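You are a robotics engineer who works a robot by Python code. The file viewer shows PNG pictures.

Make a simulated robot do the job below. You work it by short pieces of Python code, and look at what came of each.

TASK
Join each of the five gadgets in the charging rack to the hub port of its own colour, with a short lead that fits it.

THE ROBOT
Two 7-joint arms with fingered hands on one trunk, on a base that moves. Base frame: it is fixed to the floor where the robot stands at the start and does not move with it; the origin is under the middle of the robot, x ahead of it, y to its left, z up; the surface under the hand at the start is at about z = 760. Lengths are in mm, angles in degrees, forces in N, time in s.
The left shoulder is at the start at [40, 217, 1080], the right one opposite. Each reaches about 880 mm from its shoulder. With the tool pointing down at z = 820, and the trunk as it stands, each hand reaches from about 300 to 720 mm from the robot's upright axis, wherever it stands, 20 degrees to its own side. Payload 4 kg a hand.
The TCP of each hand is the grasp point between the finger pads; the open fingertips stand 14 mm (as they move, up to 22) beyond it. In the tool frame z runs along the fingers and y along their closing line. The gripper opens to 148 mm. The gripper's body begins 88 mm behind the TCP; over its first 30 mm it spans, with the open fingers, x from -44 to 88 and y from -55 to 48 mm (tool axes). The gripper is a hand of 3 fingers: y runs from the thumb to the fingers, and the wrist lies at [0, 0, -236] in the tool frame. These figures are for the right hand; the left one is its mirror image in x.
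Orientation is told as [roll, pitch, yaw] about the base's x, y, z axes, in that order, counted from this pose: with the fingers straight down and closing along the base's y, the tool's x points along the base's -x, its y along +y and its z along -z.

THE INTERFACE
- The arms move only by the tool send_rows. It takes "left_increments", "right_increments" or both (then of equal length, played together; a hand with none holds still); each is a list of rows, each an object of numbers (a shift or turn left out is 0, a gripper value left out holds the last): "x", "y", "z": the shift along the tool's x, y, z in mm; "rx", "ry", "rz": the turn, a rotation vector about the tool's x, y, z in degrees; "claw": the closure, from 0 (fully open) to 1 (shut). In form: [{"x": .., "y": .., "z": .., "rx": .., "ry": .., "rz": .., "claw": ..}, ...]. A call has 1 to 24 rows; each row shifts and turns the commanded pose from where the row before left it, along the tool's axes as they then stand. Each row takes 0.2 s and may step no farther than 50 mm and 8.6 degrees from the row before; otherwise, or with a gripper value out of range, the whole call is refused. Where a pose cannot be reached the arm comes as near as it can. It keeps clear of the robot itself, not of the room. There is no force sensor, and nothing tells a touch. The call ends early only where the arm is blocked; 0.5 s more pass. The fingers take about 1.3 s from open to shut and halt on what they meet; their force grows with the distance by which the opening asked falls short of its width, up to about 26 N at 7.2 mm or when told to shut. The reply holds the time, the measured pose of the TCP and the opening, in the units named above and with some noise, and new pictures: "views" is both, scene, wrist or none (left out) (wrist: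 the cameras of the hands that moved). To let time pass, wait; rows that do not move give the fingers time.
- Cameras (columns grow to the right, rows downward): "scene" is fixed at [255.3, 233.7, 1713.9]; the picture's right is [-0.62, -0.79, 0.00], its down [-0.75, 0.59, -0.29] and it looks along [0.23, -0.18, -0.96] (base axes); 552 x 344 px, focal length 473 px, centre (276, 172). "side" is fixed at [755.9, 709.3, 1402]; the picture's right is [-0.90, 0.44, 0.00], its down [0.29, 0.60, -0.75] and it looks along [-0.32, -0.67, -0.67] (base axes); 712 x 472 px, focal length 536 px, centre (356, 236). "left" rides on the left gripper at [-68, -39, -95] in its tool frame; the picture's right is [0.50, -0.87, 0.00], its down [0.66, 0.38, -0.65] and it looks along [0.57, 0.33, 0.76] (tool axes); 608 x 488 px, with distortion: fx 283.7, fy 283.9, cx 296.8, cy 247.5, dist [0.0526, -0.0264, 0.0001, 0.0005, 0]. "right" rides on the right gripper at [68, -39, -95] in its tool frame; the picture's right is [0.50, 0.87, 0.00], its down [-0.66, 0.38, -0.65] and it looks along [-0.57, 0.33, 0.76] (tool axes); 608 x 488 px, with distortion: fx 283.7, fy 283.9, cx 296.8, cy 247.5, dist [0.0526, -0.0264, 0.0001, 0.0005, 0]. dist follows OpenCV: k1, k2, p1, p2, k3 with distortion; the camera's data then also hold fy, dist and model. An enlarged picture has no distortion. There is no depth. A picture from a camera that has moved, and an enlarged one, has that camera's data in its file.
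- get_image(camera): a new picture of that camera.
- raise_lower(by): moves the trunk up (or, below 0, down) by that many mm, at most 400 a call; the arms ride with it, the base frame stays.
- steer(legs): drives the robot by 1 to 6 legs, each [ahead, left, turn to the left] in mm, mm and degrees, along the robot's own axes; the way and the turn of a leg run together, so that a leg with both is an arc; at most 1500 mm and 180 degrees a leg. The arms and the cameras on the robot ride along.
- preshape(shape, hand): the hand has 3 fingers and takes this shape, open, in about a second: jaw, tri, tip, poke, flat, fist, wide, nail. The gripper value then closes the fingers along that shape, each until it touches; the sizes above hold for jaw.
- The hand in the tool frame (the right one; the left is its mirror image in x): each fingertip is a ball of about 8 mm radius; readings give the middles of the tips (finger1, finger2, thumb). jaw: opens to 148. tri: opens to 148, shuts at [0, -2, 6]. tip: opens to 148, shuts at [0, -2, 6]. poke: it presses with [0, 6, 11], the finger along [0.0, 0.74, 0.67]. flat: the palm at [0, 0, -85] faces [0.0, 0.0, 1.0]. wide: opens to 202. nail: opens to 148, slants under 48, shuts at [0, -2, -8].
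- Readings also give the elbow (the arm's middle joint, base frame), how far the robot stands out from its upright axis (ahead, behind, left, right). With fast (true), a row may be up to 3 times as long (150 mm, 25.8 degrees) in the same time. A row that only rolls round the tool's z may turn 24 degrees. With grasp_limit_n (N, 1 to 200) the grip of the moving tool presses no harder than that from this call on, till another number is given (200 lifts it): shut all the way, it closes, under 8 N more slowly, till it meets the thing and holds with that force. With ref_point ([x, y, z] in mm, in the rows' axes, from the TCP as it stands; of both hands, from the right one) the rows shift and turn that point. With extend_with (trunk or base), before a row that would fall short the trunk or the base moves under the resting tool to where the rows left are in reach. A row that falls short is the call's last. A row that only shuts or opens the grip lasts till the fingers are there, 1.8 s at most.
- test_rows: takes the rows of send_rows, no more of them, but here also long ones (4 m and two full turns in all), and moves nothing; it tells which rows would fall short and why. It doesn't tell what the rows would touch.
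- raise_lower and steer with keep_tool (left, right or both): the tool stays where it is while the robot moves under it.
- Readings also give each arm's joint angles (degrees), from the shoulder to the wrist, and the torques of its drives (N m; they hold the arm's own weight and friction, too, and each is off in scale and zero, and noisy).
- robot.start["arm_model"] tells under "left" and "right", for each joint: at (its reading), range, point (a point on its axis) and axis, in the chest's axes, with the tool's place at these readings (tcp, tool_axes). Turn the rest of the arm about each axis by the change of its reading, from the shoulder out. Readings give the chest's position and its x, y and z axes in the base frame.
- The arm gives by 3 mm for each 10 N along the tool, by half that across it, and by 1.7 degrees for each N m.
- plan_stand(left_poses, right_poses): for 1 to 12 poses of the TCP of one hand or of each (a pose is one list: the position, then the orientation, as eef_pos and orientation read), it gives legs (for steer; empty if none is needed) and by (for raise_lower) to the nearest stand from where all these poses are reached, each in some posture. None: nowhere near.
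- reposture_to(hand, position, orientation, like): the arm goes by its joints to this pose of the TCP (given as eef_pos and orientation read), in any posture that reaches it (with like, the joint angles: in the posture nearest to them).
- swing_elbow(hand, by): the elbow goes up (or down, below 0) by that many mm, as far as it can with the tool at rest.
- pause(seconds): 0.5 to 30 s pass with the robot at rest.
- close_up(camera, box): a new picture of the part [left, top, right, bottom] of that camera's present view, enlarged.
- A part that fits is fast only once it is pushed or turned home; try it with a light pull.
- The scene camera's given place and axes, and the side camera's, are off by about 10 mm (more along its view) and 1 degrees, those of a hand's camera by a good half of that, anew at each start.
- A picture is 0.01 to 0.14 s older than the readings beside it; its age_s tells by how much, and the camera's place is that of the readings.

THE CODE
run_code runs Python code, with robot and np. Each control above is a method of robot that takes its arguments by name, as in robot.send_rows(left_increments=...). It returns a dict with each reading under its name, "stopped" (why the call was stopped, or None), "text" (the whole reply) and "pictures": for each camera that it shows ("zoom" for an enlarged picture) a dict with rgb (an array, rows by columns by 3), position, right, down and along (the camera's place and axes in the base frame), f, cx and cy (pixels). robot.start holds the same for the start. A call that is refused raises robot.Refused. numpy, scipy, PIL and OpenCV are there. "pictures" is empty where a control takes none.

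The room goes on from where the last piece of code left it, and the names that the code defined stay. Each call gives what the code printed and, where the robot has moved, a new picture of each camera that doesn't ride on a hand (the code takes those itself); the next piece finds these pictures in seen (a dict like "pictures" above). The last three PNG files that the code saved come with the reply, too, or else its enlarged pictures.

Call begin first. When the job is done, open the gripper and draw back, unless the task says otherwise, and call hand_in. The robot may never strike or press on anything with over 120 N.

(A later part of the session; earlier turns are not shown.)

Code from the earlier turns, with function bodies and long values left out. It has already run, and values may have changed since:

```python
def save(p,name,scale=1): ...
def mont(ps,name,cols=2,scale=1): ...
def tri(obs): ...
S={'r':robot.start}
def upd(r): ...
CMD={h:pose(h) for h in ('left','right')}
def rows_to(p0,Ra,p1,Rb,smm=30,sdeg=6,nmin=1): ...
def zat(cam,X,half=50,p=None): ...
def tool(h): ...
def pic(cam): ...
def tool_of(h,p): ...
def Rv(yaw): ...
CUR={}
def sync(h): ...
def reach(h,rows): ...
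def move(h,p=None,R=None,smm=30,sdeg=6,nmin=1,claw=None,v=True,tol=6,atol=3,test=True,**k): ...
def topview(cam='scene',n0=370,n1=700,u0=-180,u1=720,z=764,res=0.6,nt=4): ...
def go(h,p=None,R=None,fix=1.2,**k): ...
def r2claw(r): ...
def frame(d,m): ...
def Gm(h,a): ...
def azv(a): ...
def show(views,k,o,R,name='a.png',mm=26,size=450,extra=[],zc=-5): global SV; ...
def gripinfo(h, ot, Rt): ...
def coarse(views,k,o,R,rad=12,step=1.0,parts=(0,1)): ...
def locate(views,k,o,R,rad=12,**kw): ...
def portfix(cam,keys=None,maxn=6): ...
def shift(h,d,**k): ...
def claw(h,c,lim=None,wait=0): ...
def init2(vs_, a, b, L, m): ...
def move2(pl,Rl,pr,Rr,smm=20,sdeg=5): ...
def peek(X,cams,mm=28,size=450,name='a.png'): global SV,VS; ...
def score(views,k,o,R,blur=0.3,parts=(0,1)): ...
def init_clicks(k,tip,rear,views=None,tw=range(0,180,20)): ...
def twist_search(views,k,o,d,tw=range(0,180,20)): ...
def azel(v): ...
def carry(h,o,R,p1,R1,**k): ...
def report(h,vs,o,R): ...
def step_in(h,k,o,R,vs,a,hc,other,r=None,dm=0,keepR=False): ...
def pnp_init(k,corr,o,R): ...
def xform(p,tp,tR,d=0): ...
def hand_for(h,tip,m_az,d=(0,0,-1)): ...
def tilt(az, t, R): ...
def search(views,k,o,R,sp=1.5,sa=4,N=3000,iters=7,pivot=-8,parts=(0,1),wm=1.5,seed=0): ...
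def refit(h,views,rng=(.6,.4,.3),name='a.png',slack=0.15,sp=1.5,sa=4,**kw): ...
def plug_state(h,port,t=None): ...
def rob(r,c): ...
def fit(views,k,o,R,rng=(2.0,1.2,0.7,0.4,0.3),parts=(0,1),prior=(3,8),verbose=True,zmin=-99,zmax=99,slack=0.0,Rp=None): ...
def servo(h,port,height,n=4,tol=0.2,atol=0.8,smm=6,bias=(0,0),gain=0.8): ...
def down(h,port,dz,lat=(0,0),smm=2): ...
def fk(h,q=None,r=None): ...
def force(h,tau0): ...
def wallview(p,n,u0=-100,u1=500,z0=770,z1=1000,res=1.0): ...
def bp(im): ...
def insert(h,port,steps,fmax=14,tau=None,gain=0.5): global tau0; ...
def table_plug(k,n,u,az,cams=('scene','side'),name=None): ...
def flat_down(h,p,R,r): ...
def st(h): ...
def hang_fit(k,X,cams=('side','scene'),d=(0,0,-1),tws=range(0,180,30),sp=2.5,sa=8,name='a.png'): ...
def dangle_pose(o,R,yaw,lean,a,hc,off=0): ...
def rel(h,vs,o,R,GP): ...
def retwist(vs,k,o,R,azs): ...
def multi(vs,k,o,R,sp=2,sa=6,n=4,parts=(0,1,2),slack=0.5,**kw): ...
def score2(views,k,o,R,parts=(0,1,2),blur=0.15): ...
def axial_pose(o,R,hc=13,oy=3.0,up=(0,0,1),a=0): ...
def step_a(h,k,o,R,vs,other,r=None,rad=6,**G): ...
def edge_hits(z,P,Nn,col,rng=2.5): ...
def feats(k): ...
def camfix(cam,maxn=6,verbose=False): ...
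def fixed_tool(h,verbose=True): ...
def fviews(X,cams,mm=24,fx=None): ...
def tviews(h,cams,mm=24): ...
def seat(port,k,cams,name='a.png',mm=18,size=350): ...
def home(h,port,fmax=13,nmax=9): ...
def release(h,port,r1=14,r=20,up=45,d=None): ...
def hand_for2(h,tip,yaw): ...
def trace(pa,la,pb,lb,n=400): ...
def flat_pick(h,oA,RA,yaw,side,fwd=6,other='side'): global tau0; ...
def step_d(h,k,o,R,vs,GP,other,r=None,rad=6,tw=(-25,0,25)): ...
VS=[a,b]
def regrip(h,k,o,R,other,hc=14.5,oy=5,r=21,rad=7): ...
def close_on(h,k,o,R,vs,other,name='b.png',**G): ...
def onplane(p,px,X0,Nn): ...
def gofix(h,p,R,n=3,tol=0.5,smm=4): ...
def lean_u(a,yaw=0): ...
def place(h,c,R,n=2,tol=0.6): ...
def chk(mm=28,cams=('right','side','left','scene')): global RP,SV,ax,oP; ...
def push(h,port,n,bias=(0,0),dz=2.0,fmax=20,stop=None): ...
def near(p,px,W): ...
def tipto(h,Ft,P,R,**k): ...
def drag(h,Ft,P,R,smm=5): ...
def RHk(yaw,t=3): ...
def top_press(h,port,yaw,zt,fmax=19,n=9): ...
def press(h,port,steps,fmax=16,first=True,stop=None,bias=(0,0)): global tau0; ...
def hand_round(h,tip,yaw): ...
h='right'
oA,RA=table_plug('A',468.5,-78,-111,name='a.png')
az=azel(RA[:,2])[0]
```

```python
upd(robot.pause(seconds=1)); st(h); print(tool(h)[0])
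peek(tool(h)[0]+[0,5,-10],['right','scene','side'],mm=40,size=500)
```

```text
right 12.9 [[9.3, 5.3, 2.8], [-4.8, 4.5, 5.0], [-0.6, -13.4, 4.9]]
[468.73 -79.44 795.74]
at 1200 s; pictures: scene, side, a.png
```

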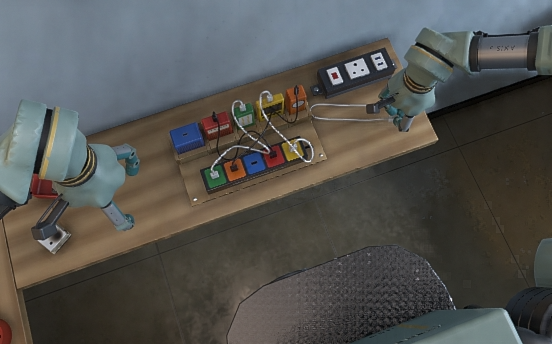

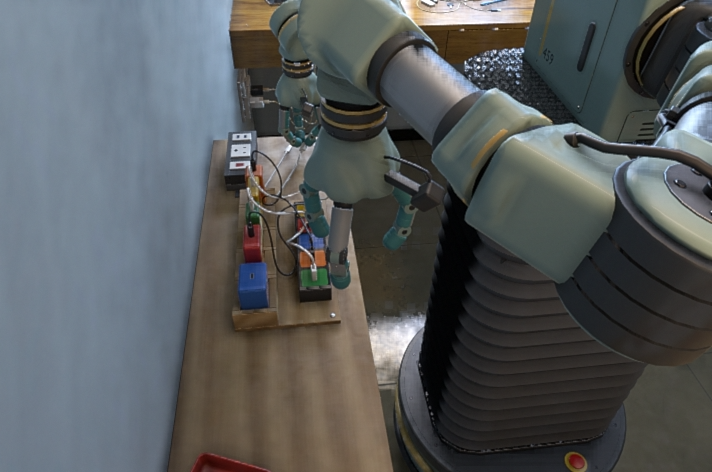

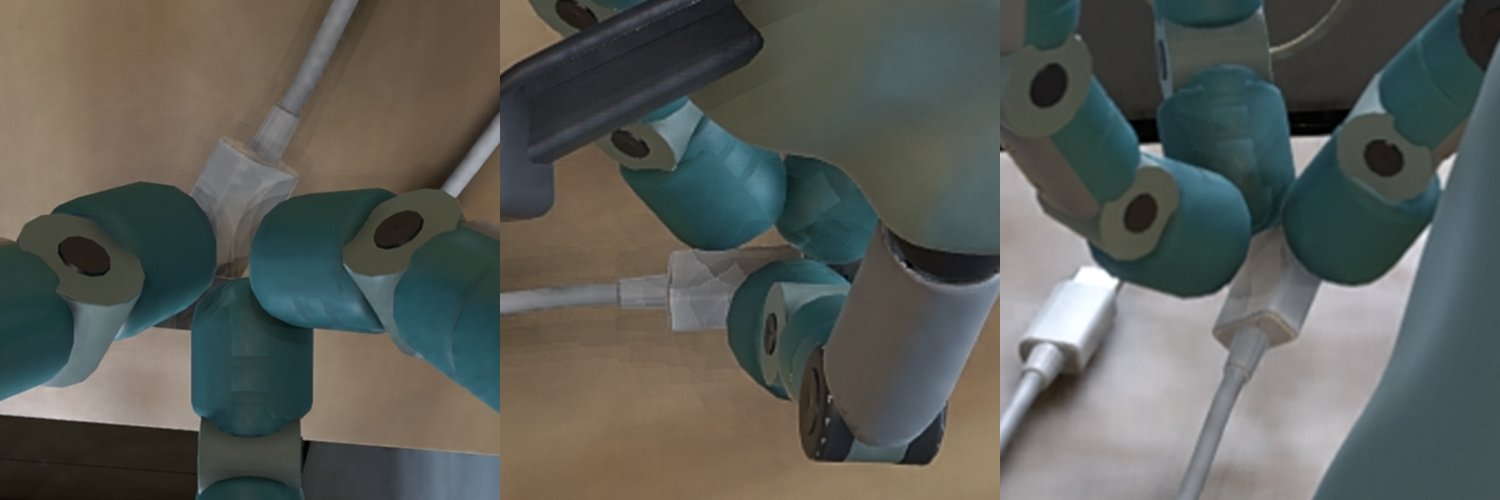

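```python
claw(h,r2claw(24),20)
claw(h,r2claw(22),20)
go(h,(467,-82,790),Rv(az+360),fix=1.0,smm=5)
vs=peek(oA,[h],name=None,mm=40)
o,R=fit(vs,'A',oA,RA,rng=(2,1.5,1,.6,.4),prior=(2,2)); tp,tR=tool_of(h,vs[0]); az2=azel(R[:,2])[0]; ax=azv(az2); lat=azv(az2+90)
d=tp-(o-R[:,2]*10); print(az2,'tcp rel: along %.1f lat %.1f up %.1f'%(d@ax,d@lat,d[2]))
sync(h); p=CMD[h][0]+ax*(5-d@ax)*0.9+lat*(3.5-d@lat)*0.9; tau0=None
for z in (783,779,777.5):
    move(h,(p[0],p[1],z),smm=4,v=False)
    if tau0 is None: tau0=np.array(S['r'][h+'_joint torques'])
    print(CUR[h][0],force(h,tau0))
a=zat(h,CUR[h][0],half=100)
claw(h,1.0,6,wait=3); print(force(h,tau0))
b=zat(h,CUR[h][0],half=100); c=zat('side',oA,half=60); d_=zat('scene',oA,half=46)
mont([a,b,c,d_],'a.png',scale=0.8)
```

```text
right width 30.8 [[20.1, 12.2, 6.0], [-20.0, 12.0, 5.8], [-0.5, -22.4, 6.0]]
right width 24.9 [[8.1, 4.8, -0.3], [-8.2, 3.9, -0.3], [-0.5, -12.9, 1.8]]
right at [466.98 -81.98 790.88] err [-0.02  0.02  0.88] [-0.11 -0.18 -0.08] j [95.8, 49.9, -125.0, 103.1, -113.0, 69.6, -123.6]
fit n [101] inl [0.62] sd [0.11 0.79 1.15 1.04 1.27 0.54] moved [-1.65  0.51 -1.21] [ 2.64 -0.75 -0.24] 
-112.6 tcp rel: along 4.4 lat 2.7 up 28.0
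[467.3  -82.71 782.23] [-0. -0. -0.]
[466.53 -84.25 777.09] [-0.03 -0.35 -0.04]
[466.6  -84.02 777.55] [-0.39 -0.18 -0.17]
right width 16.2 [[11.1, 8.5, 4.8], [-10.0, 9.5, 4.2], [0.0, -15.5, 6.1]]
[0.66 0.22 0.47]
at 1209 s; pictures: scene, side, a.png
```

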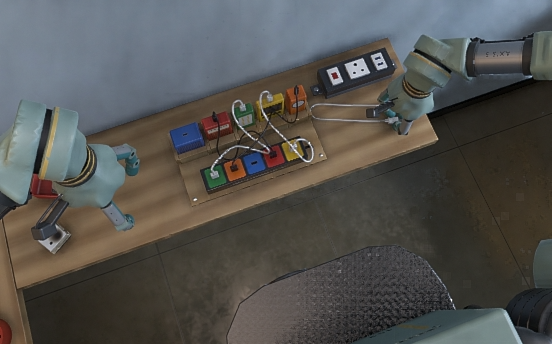

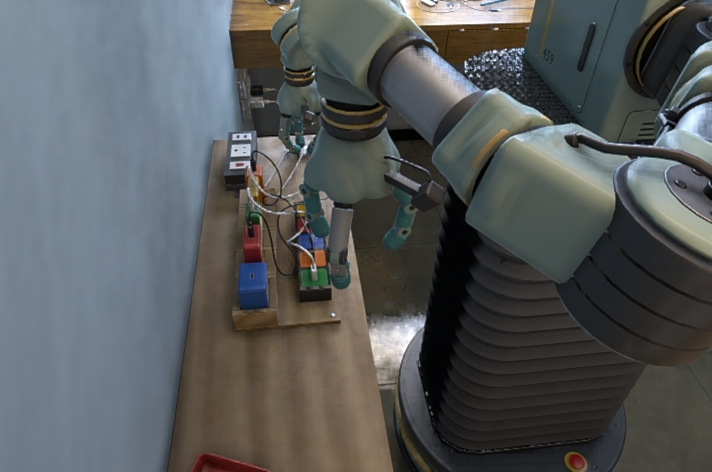

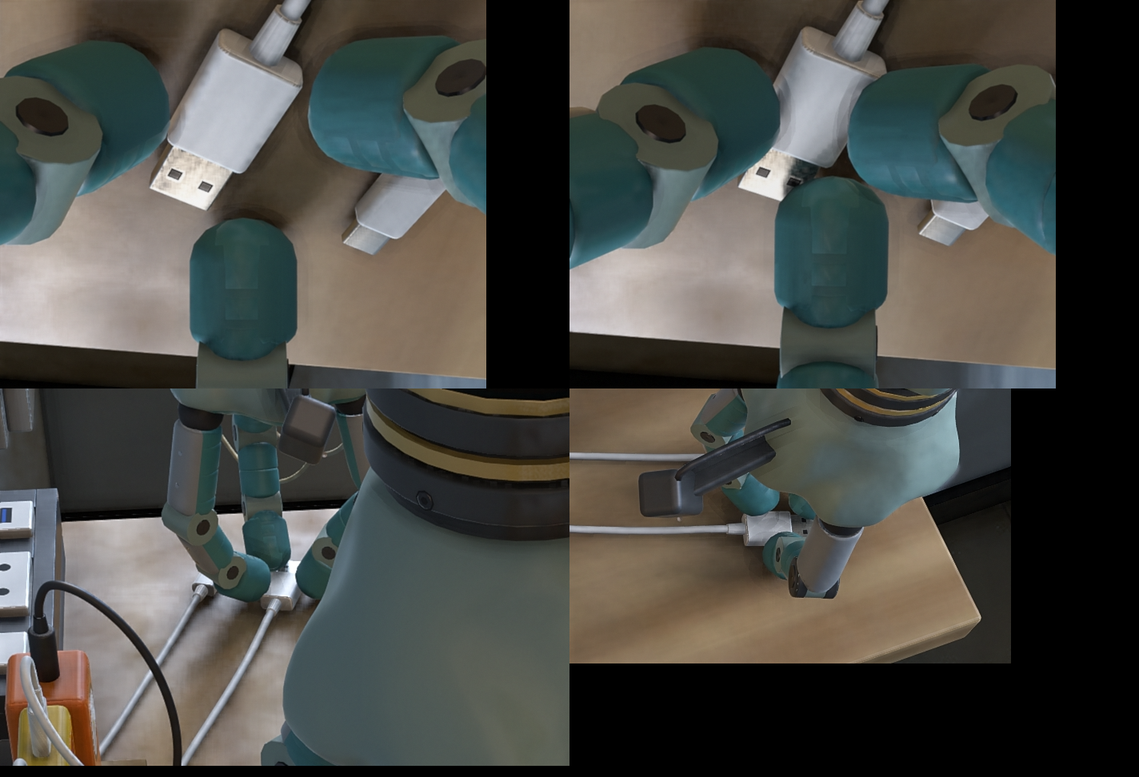

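```python
sync(h); move(h,CMD[h][0]+[0,0,20]-ax*2,smm=4,v=False); upd(robot.pause(seconds=1)); st(h)
peek(tool(h)[0]+[0,5,-10],['right','scene','side'],mm=40,size=500)
```

```text
right 16.4 [[11.0, 9.2, 3.5], [-9.9, 7.8, 4.1], [-0.4, -15.3, 4.5]]
at 1212 s; pictures: scene, side, a.png
```

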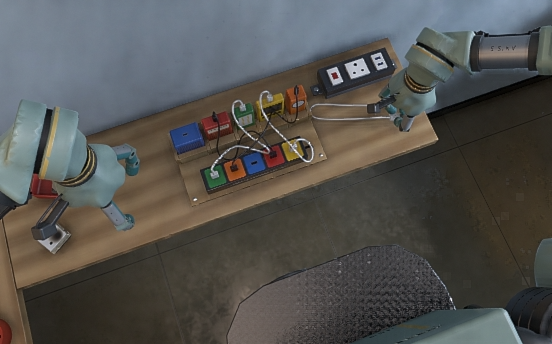

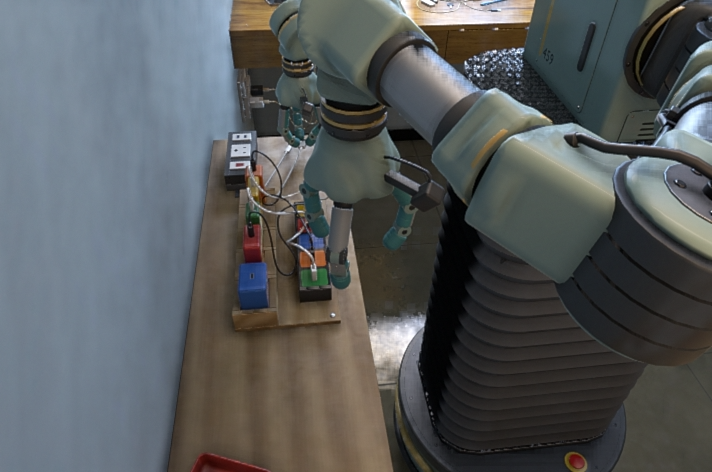

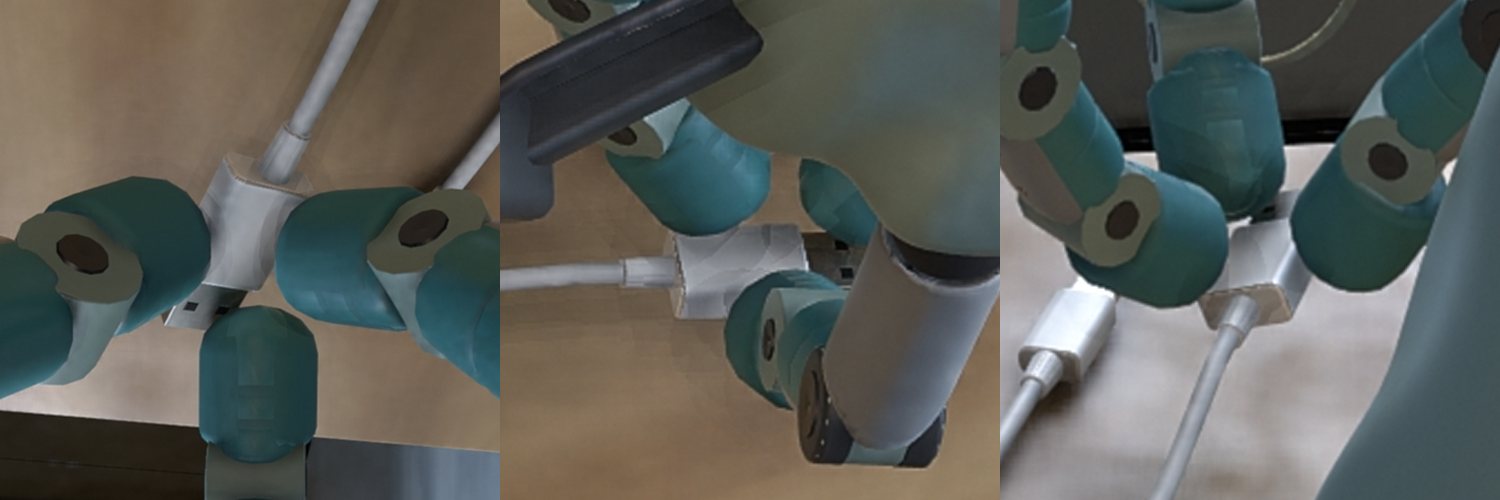

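```python
o1=o+[0,2,19]; o1=coarse(VS,'A',o1,R,8); o1,R1=multi(VS,'A',o1,R,sp=1.5,sa=10,n=3)
ot,Rt=report(h,VS,o1,R1); print(gripinfo(h,ot,Rt)); show(VS,'A',o1,R1,size=450)
```

```text
coarse [1. 1. 1.] 2.3
[2.94, 2.91, 2.9]
o [463.83 -84.32 782.1 ] d [-108.3   -0.7] m [-20.5  71.6] | tool [-4.72 -3.18 14.15] rot [-98.03 -40.    96.3 ] | tips mid [ 0.69 10.83 -4.82]
[[  9.47  14.18 -14.94]
 [  6.8   12.98   5.81]
 [-14.21   5.33  -5.34]]
at 1212 s; pictures: a.png
```

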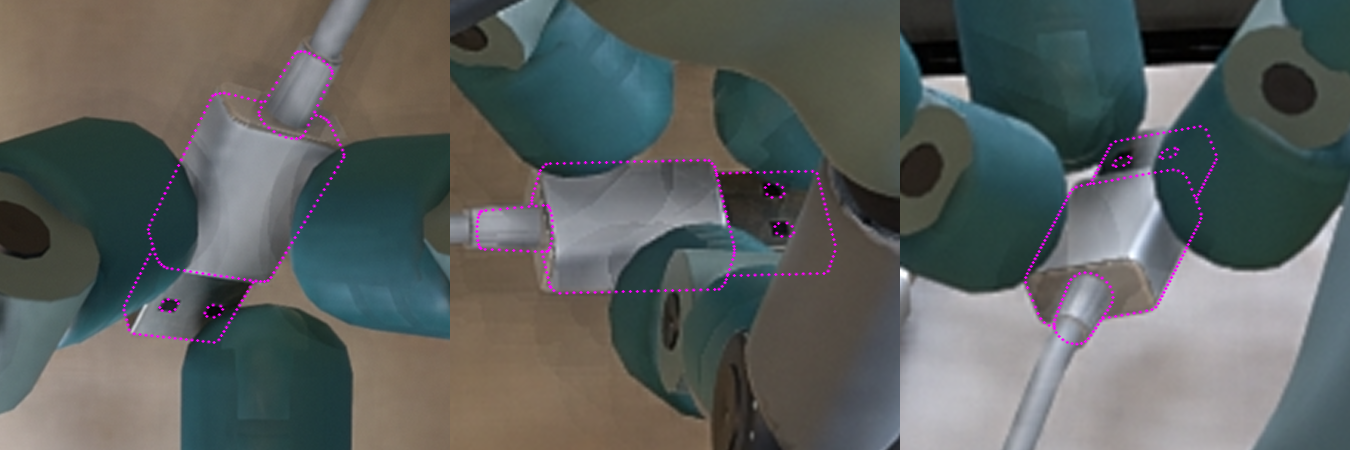

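```python
sync(h); move(h,CMD[h][0]+[0,0,-17.5],smm=3,v=False); print(CUR[h][0])
claw(h,r2claw(22),20,wait=2)
sync(h); move(h,CMD[h][0]+[0,0,8],smm=3,v=False,test=False)
vs=peek(oA,[h,'side'],name=None,mm=40)
o=coarse(vs,'A',oA,RA,5); o,R=multi(vs,'A',o,RA,sp=1,sa=5,n=2); tp,tR=tool_of(h,vs[0]); az2=azel(R[:,2])[0]; ax=azv(az2); lat=azv(az2+90)
d=tp-(o-R[:,2]*10); print(o,az2,'tcp rel: along %.1f lat %.1f up %.1f'%(d@ax,d@lat,d[2]))
sync(h); p=CMD[h][0]+ax*(4-d@ax)*0.9+lat*(3.8-d@lat)*0.9; tau0=None; Rk=Rv(az2+360)
for z in (782,779,777.5,776.5,775.5,774.5):
    move(h,(p[0],p[1],z),Rk,smm=4,v=False)
    if tau0 is None: tau0=np.array(S['r'][h+'_joint torques'])
    F=force(h,tau0); print(CUR[h][0],F)
    if F[2]>1.2: break
a=zat(h,CUR[h][0],half=100)
claw(h,1.0,7,wait=4); print(force(h,tau0))
b=zat(h,CUR[h][0],half=100)
sync(h); move(h,CMD[h][0]+[0,0,20]-ax*2,smm=4,v=False); upd(robot.pause(seconds=1)); st(h)
peek(tool(h)[0]+[0,5,-10],['right','scene','side'],mm=40,size=500,name=None)
o1=o+[0,2,19]; o1=coarse(VS,'A',o1,R,8); o1,R1=multi(VS,'A',o1,R,sp=1.5,sa=12,n=3)
ot,Rt=report(h,VS,o1,R1); print(gripinfo(h,ot,Rt)); show(VS,'A',o1,R1,size=450); mont([a,b],'b.png')
```

```text
[468.71 -81.83 778.84]
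right width 28.4 [[17.6, 11.1, 6.3], [-19.3, 10.6, 6.0], [-0.3, -22.1, 5.7]]
coarse [0. 5. 1.] 5.9
[4.9, 4.79]
[464.18 -81.44 764.56] -109.3 tcp rel: along 8.1 lat 3.4 up 21.7
[469.11 -79.67 782.45] [-0. -0. -0.]
[469.19 -79.14 782.03] [-0.32  0.23  0.12]
[468.87 -80.01 777.4 ] [-0.32  0.11  0.23]
[469.31 -79.67 776.81] [-0.25  0.06  0.09]
[469.34 -79.68 776.63] [ 0.24  0.11 -0.26]
[469.93 -78.06 775.37] [-0.09 -0.34  0.74]
right width 16.1 [[10.0, 7.6, 4.3], [-9.6, 8.7, 5.1], [0.2, -16.7, 5.8]]
[ 0.34 -0.31  1.28]
right 16.1 [[12.4, 6.7, 5.1], [-8.9, 7.0, 3.9], [0.4, -16.7, 5.8]]
coarse [-5. -2. -3.] 2.1
[1.97, 1.95, 1.82]
o [460.83 -80.38 783.13] d [-112.4    1.8] m [-19.1  60.9] | tool [-6.94 -8.31 11.38] rot [-92.3  -55.51  92.16] | tips mid [ 2.75  9.2  -8.41]
[[  8.88  12.83 -19.89]
 [  9.83  13.98   1.39]
 [-10.47   0.8   -6.73]]
at 1223 s; pictures: scene, side, a.png, b.png
```

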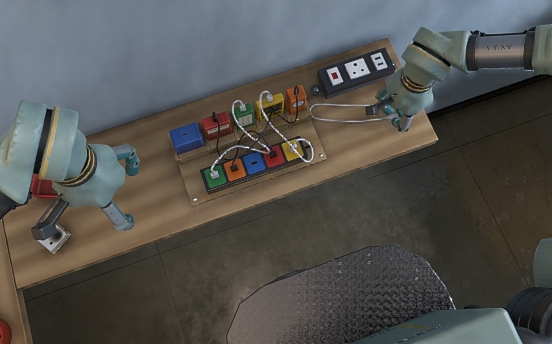

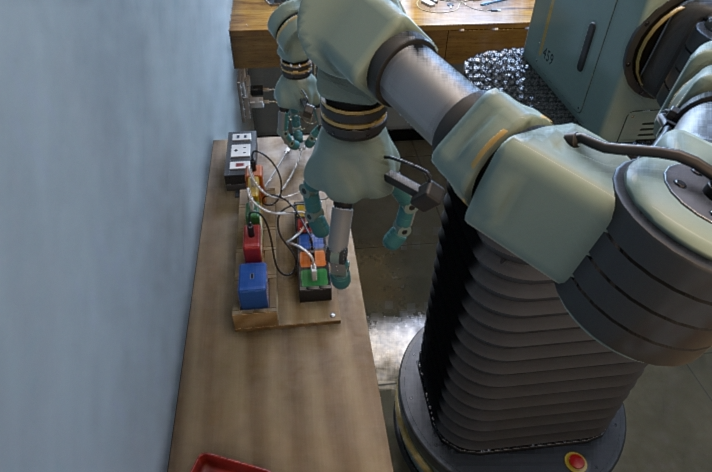

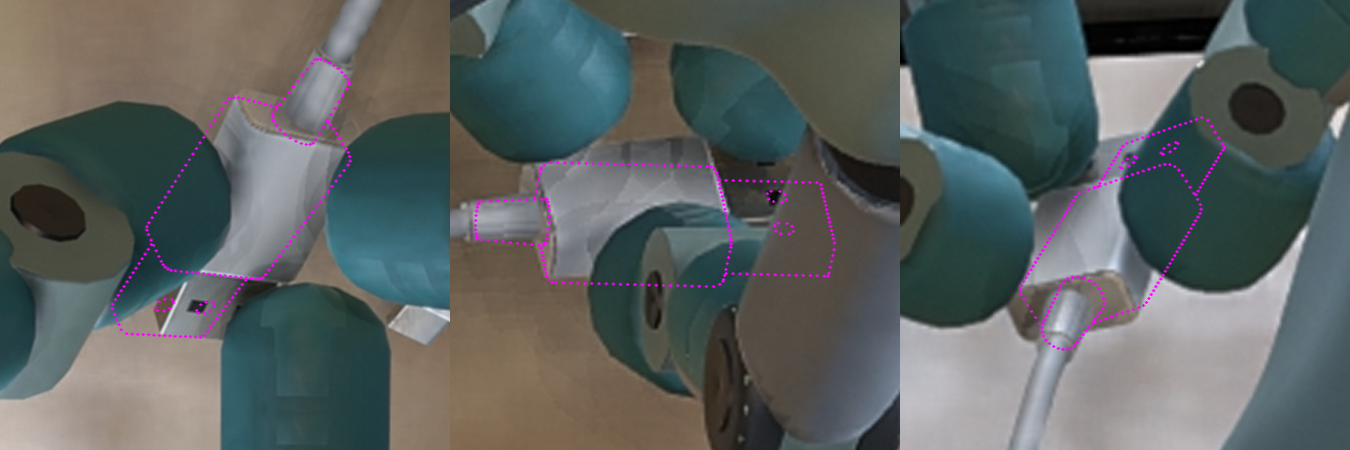

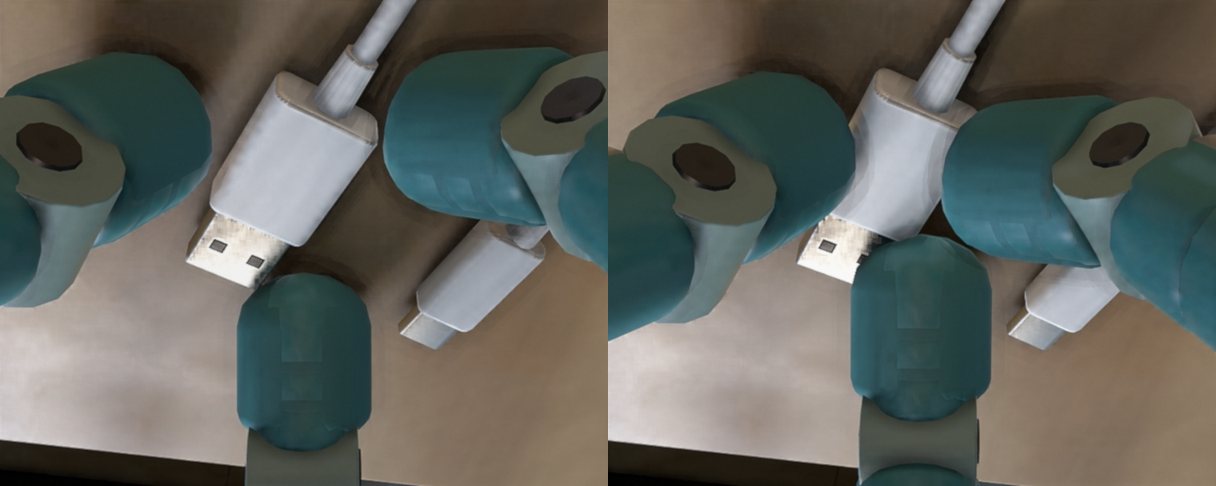

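```python
sync(h)
move(h,(482,-55,860),tilt(-115,10,Rv(243)),smm=8,v=False); st(h)
move(h,(485,-25,960),tilt(-145,12,Rv(215)),smm=10,sdeg=4,v=False); st(h)
a=zat(h,CUR[h][0],half=110); b=zat('scene',(490,0,850),half=110); mont([a,b],'a.png')
```

```text
right 16.3 [[12.4, 6.7, 5.1], [-9.8, 6.4, 4.8], [0.6, -15.0, 5.4]]
right 16.3 [[12.4, 6.7, 5.1], [-9.8, 6.4, 4.8], [0.6, -15.0, 5.4]]
at 1228 s; pictures: scene, side, a.png
```

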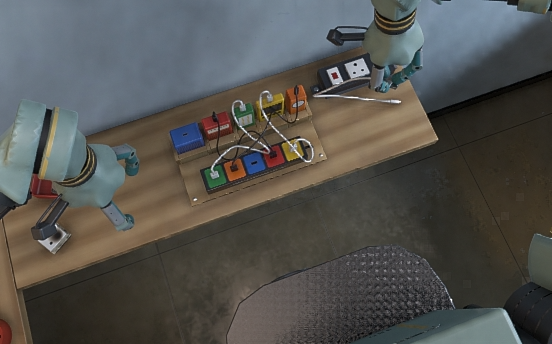

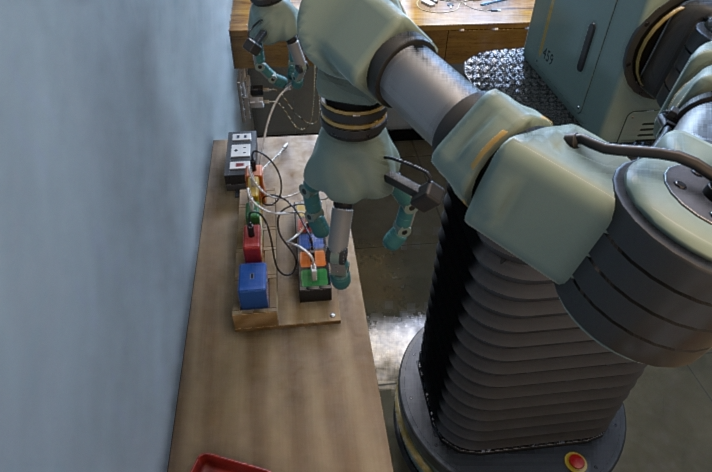

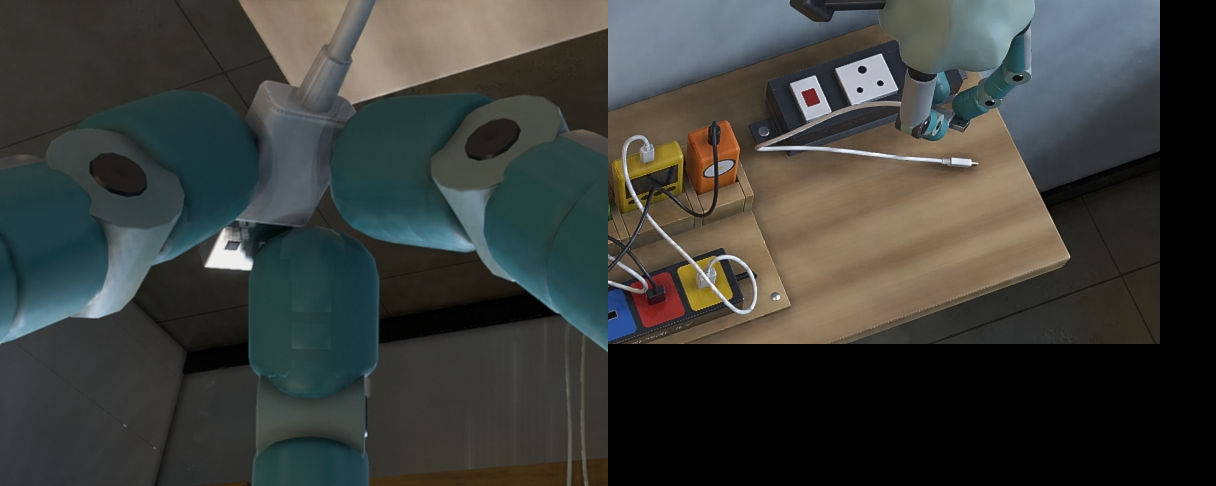

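```python
sync(h)
move(h,(480,-10,1070),tilt(185,15,Rv(185)),smm=10,sdeg=4,v=False); st(h)
move(h,(468,10,1180),tilt(145,24,Rv(150)),smm=10,sdeg=4,v=False); st(h)
move(h,(470,55,1275),tilt(108,36,Rv(115)),smm=10,sdeg=4,v=False); st(h)
move(h,(470,100,1340),tilt(92,42,Rv(95)),smm=10,sdeg=4)
upd(robot.pause(seconds=5)); st(h)
a=zat(h,CUR[h][0],half=140); mont([a,pic('left')],'a.png')
```

```text
right 16.3 [[12.4, 6.7, 5.1], [-9.8, 6.4, 4.8], [0.6, -15.0, 5.4]]
right 16.3 [[12.4, 6.7, 5.1], [-9.8, 6.4, 4.8], [0.6, -15.0, 5.4]]
right 16.2 [[12.4, 6.7, 5.1], [-9.8, 6.4, 4.8], [0.6, -15.0, 5.4]]
right at [ 468.98   99.66 1338.24] err [-1.02 -0.34 -1.76] [-0.07  0.01  0.01] j [137.3, 36.7, -105.8, 71.7, -58.2, 106.0, 4.5]
right 16.0 [[12.4, 6.7, 5.1], [-9.3, 7.0, 5.2], [0.6, -15.0, 5.4]]
at 1246 s; pictures: scene, side, a.png
```

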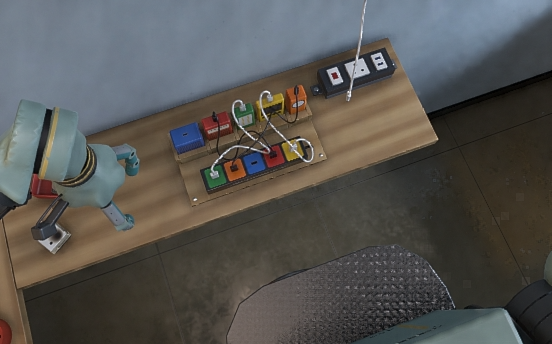

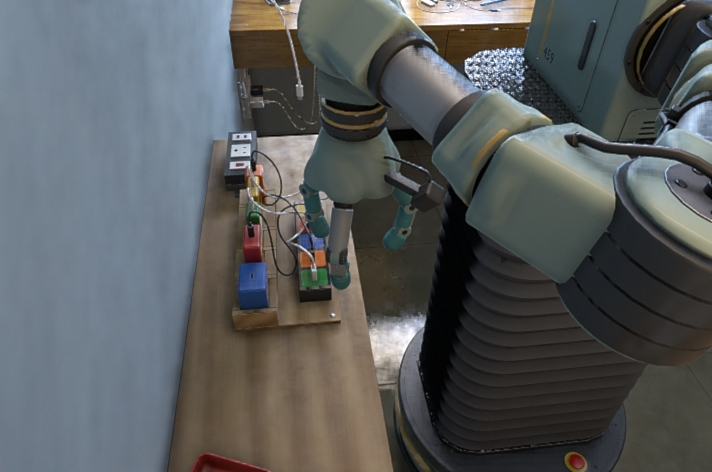

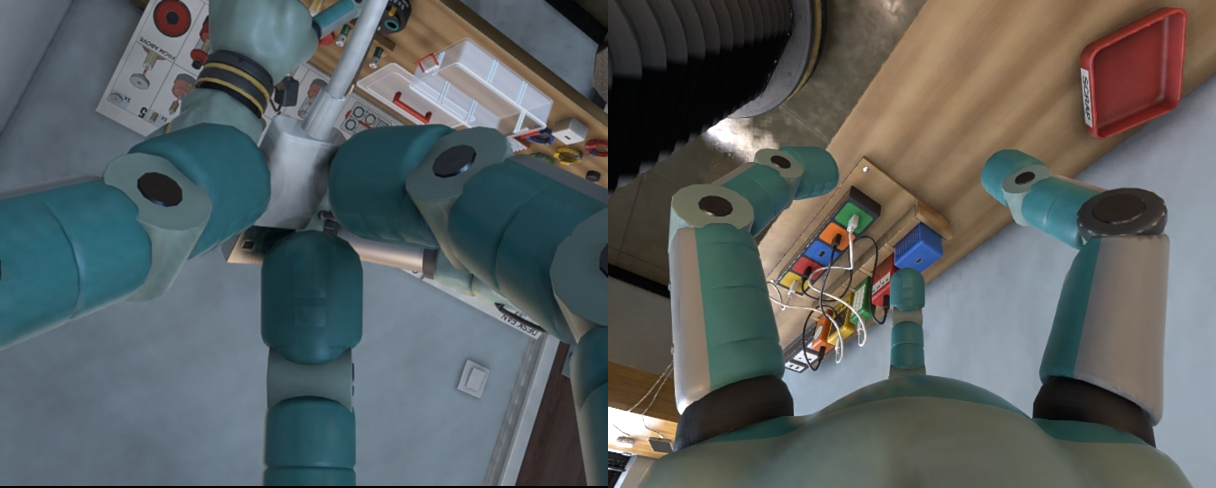

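```python
ps=pic('side'); pc=pic('scene')
Xc,er=tri([(ps,299,91),(pc,349,96)]); print(Xc,er)
oC,RC=hang_fit('C',Xc)
```

```text
[470.17  60.85 975.11] [0.36, 0.36]
[(10.6, 90), (10.6, 60), (9.1, 30), (6.0, 150), (5.8, 120), (4.7, 0)]
fit n [92, 90] inl [0.71, 0.89] sd [0.07 0.69 0.38 0.67 0.48 1.03] moved [-0.01  0.01 -0.01] [-0.07  0.1  -0.08] ('off', [[0.2, -0.1, 0.1]])
o [469.41  62.53 967.48] d [-161.3  -89.7] m [64.1 -0.2] w [154.1   0.2]
at 1246 s; pictures: a.png
```

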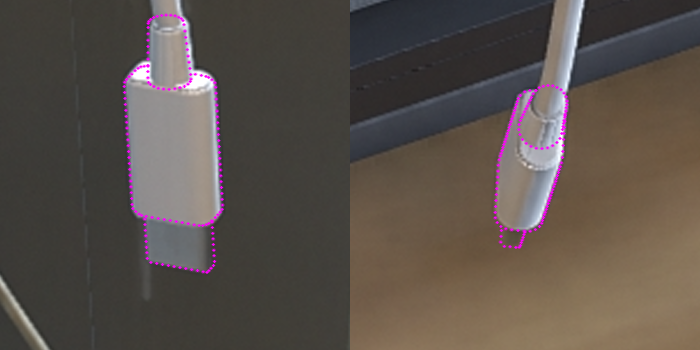

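```python
oC,RC=carry('right',oC,RC,(480,190,1345),tilt(47,40,Rv(48)),smm=7,sdeg=2.5)
upd(robot.pause(seconds=6)); st('right'); print(oC)
vs=peek(oC,['side','scene'],mm=45,size=450)
```

```text
right at [ 480.15  190.17 1345.81] err [0.15 0.17 0.81] [ 0.08 -0.31 -0.14] j [153.2, 27.6, -115.2, 92.0, -62.4, 69.4, 80.1]
right 16.0 [[12.4, 6.7, 5.1], [-9.3, 7.0, 5.2], [0.6, -15.0, 5.4]]
[453.26 164.83 975.06]
at 1257 s; pictures: scene, side, a.png
```

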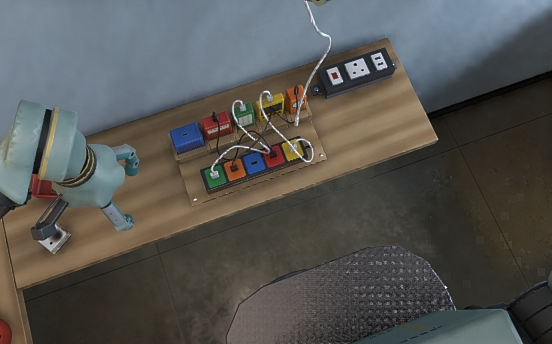

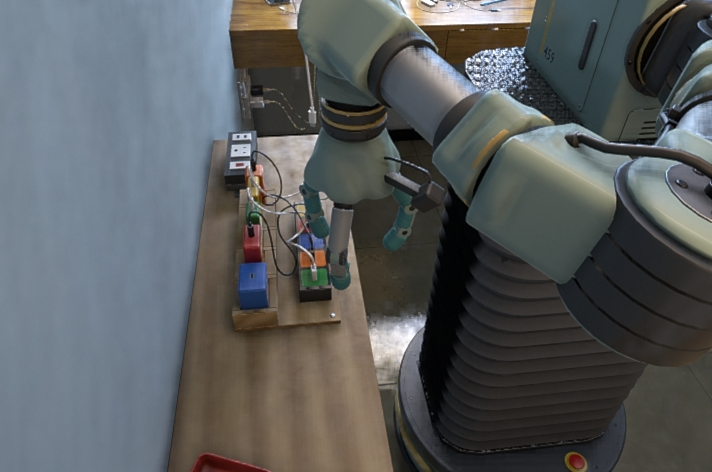

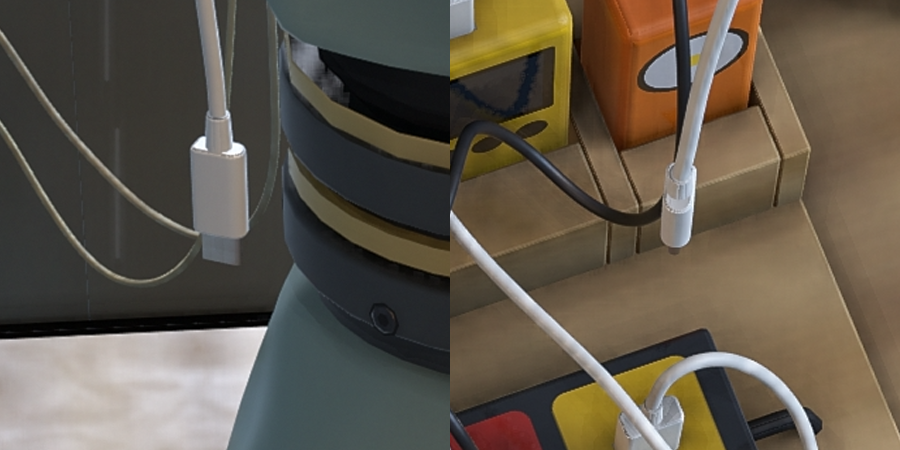

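```python
h='left'; k='C'
oC,RC=hang_fit('C',oC+[0,0,9],tws=(45,70,95),name=None)
waz=azel(RC[:,0])[0]%180; print(waz)
GP=dict(yaw=waz+30,lean=waz-60,a=18,hc=23.0)
pg,Rg=dangle_pose(oC,RC,**GP); ps_,_=dangle_pose(oC,RC,off=55,**GP); print(pg)
claw(h,r2claw(36),20)
go(h,ps_+[0,90,25],Rg,fix=5,v=False)
go(h,ps_,Rg,smm=12)
upd(robot.pause(seconds=1.5))
vs=peek(oC,[h,'side','scene'],name=None,mm=30)
oC=coarse(vs,k,oC,RC,5); oC,RC=multi(vs,k,oC,RC,n=2,sp=1.2,sa=6); print(oC,azel(RC[:,2])); rel(h,vs,oC,RC,GP); show(vs,k,oC,RC,size=400)
```

```text
[(9.7, 95), (9.4, 70), (9.3, 45)]
fit n [86, 86] inl [0.58, 0.87] sd [0.12 0.63 0.39 0.62 0.64 1.14] moved [0.06 0.02 0.04] [-0.08 -0.22 -0.13] ('off', [[0.0, 0.0, 0.0]])
o [454.25 164.28 974.14] d [-10.7 -89.1] m [65.9  0.2] w [155.9  -0.8]
155.9
[ 453.72  166.19 1002.85]
left width 55.8 [[-30.9, 18.2, 6.1], [31.0, 18.0, 5.6], [0.8, -36.0, 5.9]]
left at [ 447.52  222.38 1001.02] err [-0.54  1.48 -1.83] [-0.08  0.12 -0.01] j [83.8, 22.1, -69.5, 109.2, -126.4, 110.8, 145.9]
coarse [0. 0. 0.] 7.2
[4.22, 4.14]
[454.25 164.42 973.16] [-98.5 -89.2]
hand centre - goal: lean 56.0 side 0.8 up -1.0 width az [150.7  -0.3]
at 1266 s; pictures: scene, side, a.png
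```

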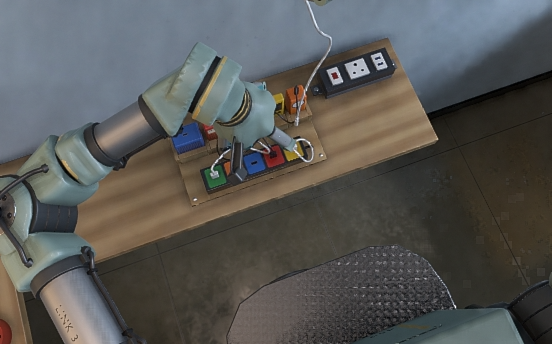

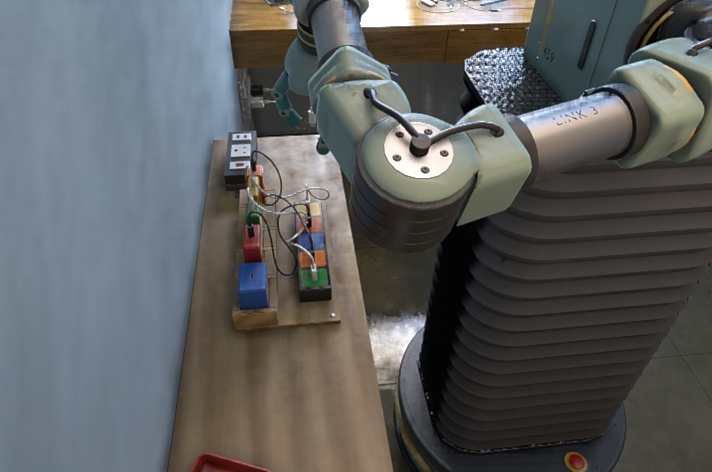

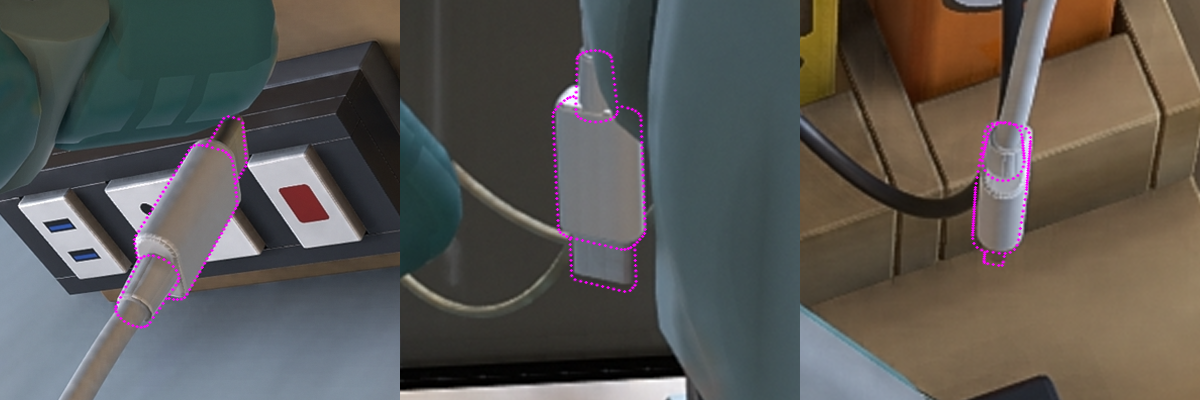

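```python
GP['yaw']=182
oC,RC,vs=step_d(h,k,oC,RC,vs,GP,['scene','side'],r=20,rad=8,tw=(-15,0,15))
print(oC)
```

```text
coarse [-4.  1.  5.] 4.1
[1.97]
[2.31]
[2.2]
d [-37.9 -80.8]
hand centre - goal: lean -3.3 side -3.9 up -3.6 width az [149.6  -9.1]
[452.52 164.14 978.45]
at 1272 s; pictures: scene, side, a.png
```

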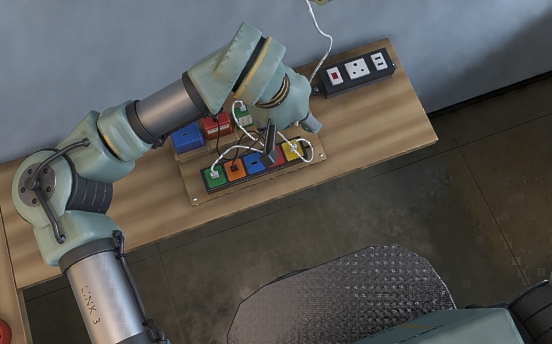

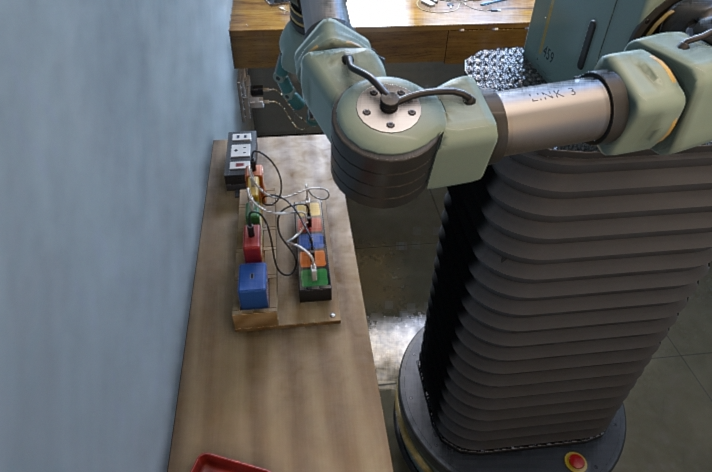

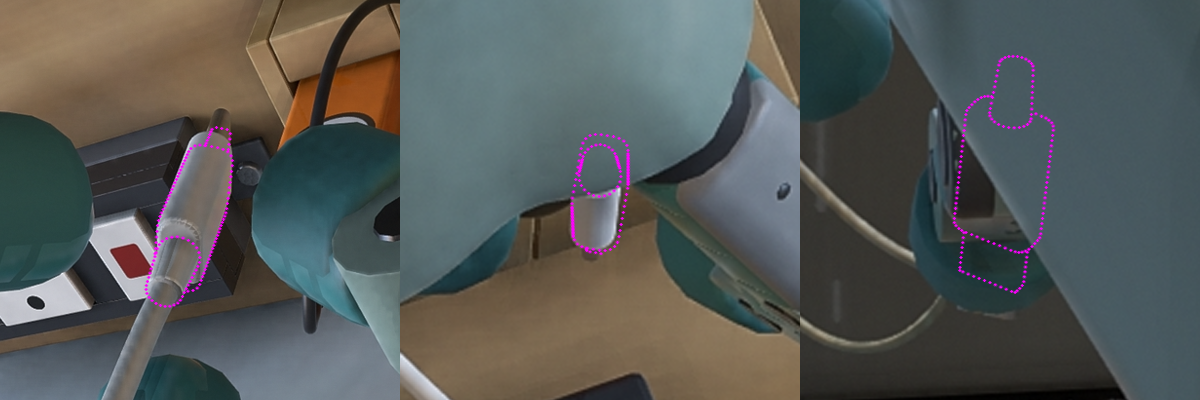

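```python
oC=np.array([454.25,164.42,973.16]); RC=frame((0,0,-1),azv(61))
oC2,RC2=fit(vs[:2],k,oC,RC,rng=(1,.6,.4),slack=0.5,prior=(1,2),parts=(0,1,2)); print(oC2,azel(RC2[:,2])); rel(h,vs,oC2,RC2,GP)
show(vs[:2],k,oC2,RC2,size=450)
```

```text
fit n [55, 47] inl [0.69, 0.72] sd [0.38 0.35 0.63 0.51 0.53 1.23] moved [ 0.01 -0.43  0.18] [-0.69 -1.35  0.25] ('off', [[0.1, -0.0, 0.0]])
[454.26 163.99 973.34] [-27.  -88.5]
hand centre - goal: lean -0.8 side -0.0 up 1.2 width az [151.2  -1.5]
at 1272 s; pictures: a.png
```

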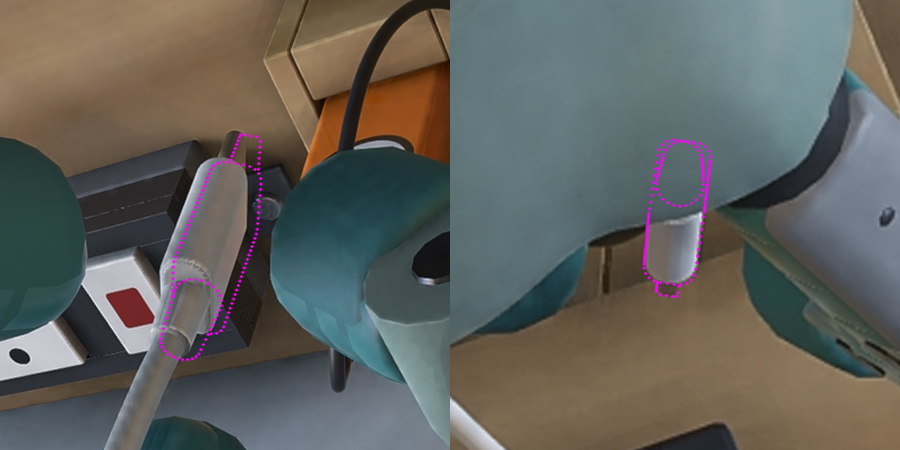

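```python
oC,RC=oC2,RC2
shift(h,np.array([-0.6,-1.0,-2.5]))
claw(h,1,5,wait=3); claw(h,1,9,wait=2); st('right')
vs=peek(oC,[h,'scene'],name=None,mm=28)
oC,RC=multi(vs,k,oC+[0,0,-2],RC,sp=2,sa=8,n=3)
ot,Rt=report(h,vs,oC,RC); print(gripinfo(h,ot,Rt),Rt[:,2]); show(vs,k,oC,RC,size=450)
mont([pic('left'),pic('right')],'b.png')
```

```text
left width 0.0 [[-7.9, 3.4, 6.1], [7.3, 3.6, 6.7], [0.0, -4.8, 5.9]]
left width 0.0 [[-7.0, 1.6, 5.4], [8.1, 4.4, 6.2], [0.2, -3.5, 5.5]]
right 16.0 [[12.4, 6.7, 5.1], [-9.3, 7.0, 5.2], [0.6, -15.0, 5.4]]
[1.55, 1.51, 1.31]
o [458.18 173.12 969.65] d [-150.7  -82.1] m [48.2 -7.5] | tool [  4.15 -16.68  27.69] rot [ -8.68 -22.   161.44] | tips mid [ -2.73 -13.36 -24.86]
[[  2.14 -19.   -24.28]
 [-10.63 -10.7  -26.35]
 [  0.3  -10.38 -23.96]] [-0.14 -0.25  0.96]
at 1275 s; pictures: scene, side, a.png, b.png
```

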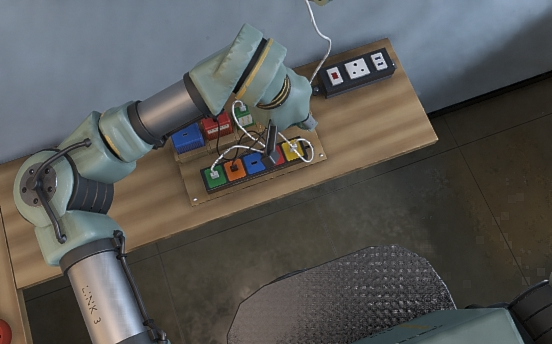

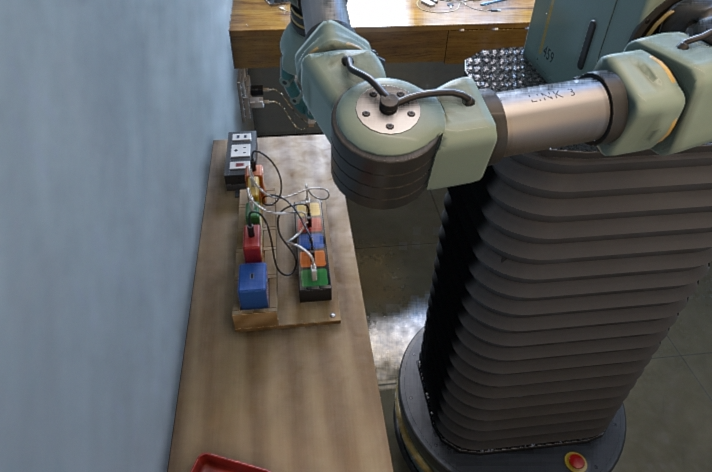

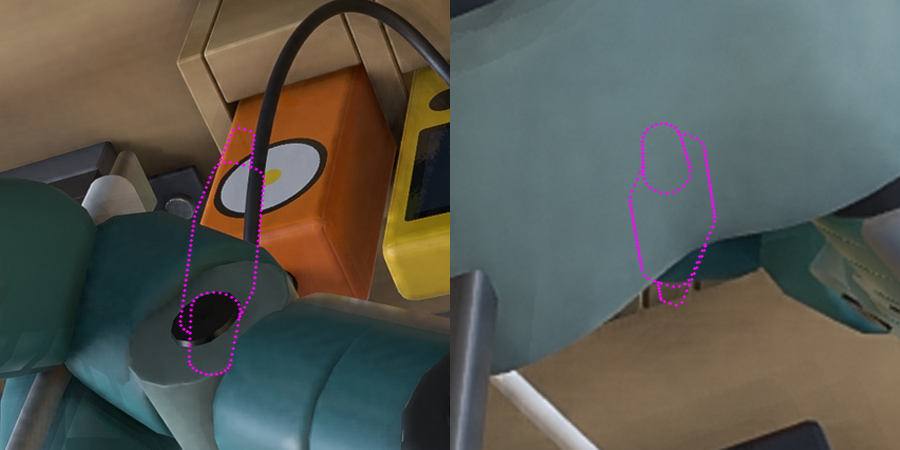

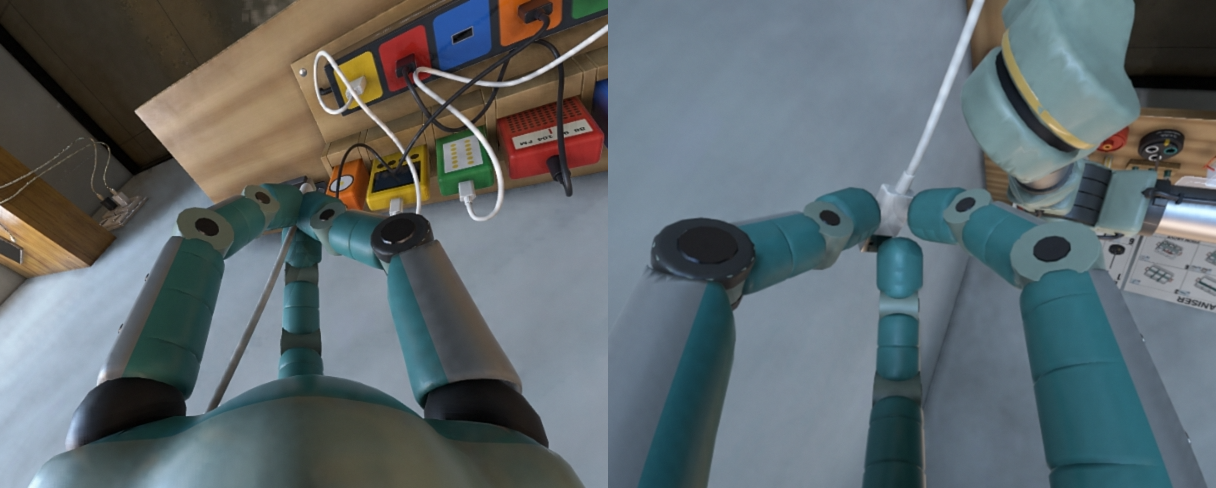

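```python
move2((480,260,1010),tilt(-90,8,Rv(175)),(478,170,1280),tilt(55,38,Rv(55)),smm=8,sdeg=3)
move2((500,340,1000),Rv(160),(478,185,1220),tilt(70,35,Rv(65)),smm=8,sdeg=3)
upd(robot.pause(seconds=1)); st('left'); st('right')
tp,tR=tool('left')
peek(tp+tR[:,2]*22,['left','side','scene'],mm=28,size=500)
```

```text
left [ 480.05  260.5  1008.37] j [92.4, 21.9, -78.6, 99.5, -122.5, 114.8, 125.3] 0.0
right [ 479.78  170.91 1281.93] j [147.4, 33.5, -114.9, 99.7, -63.2, 65.7, 74.8] 16.0
left [ 498.53  339.55 1001.13] j [97.9, 28.2, -87.9, 98.1, -121.4, 116.2, 101.8] 0.0
right [ 476.18  186.36 1219.38] j [138.0, 33.5, -112.7, 101.1, -61.3, 64.9, 64.7] 16.0
left 0.0 [[-7.0, 1.6, 5.4], [8.1, 4.4, 6.2], [0.2, -3.5, 5.5]]
right 16.0 [[12.4, 6.7, 5.1], [-9.3, 7.0, 5.2], [0.6, -15.0, 5.4]]
at 1282 s; pictures: scene, side, a.png
```

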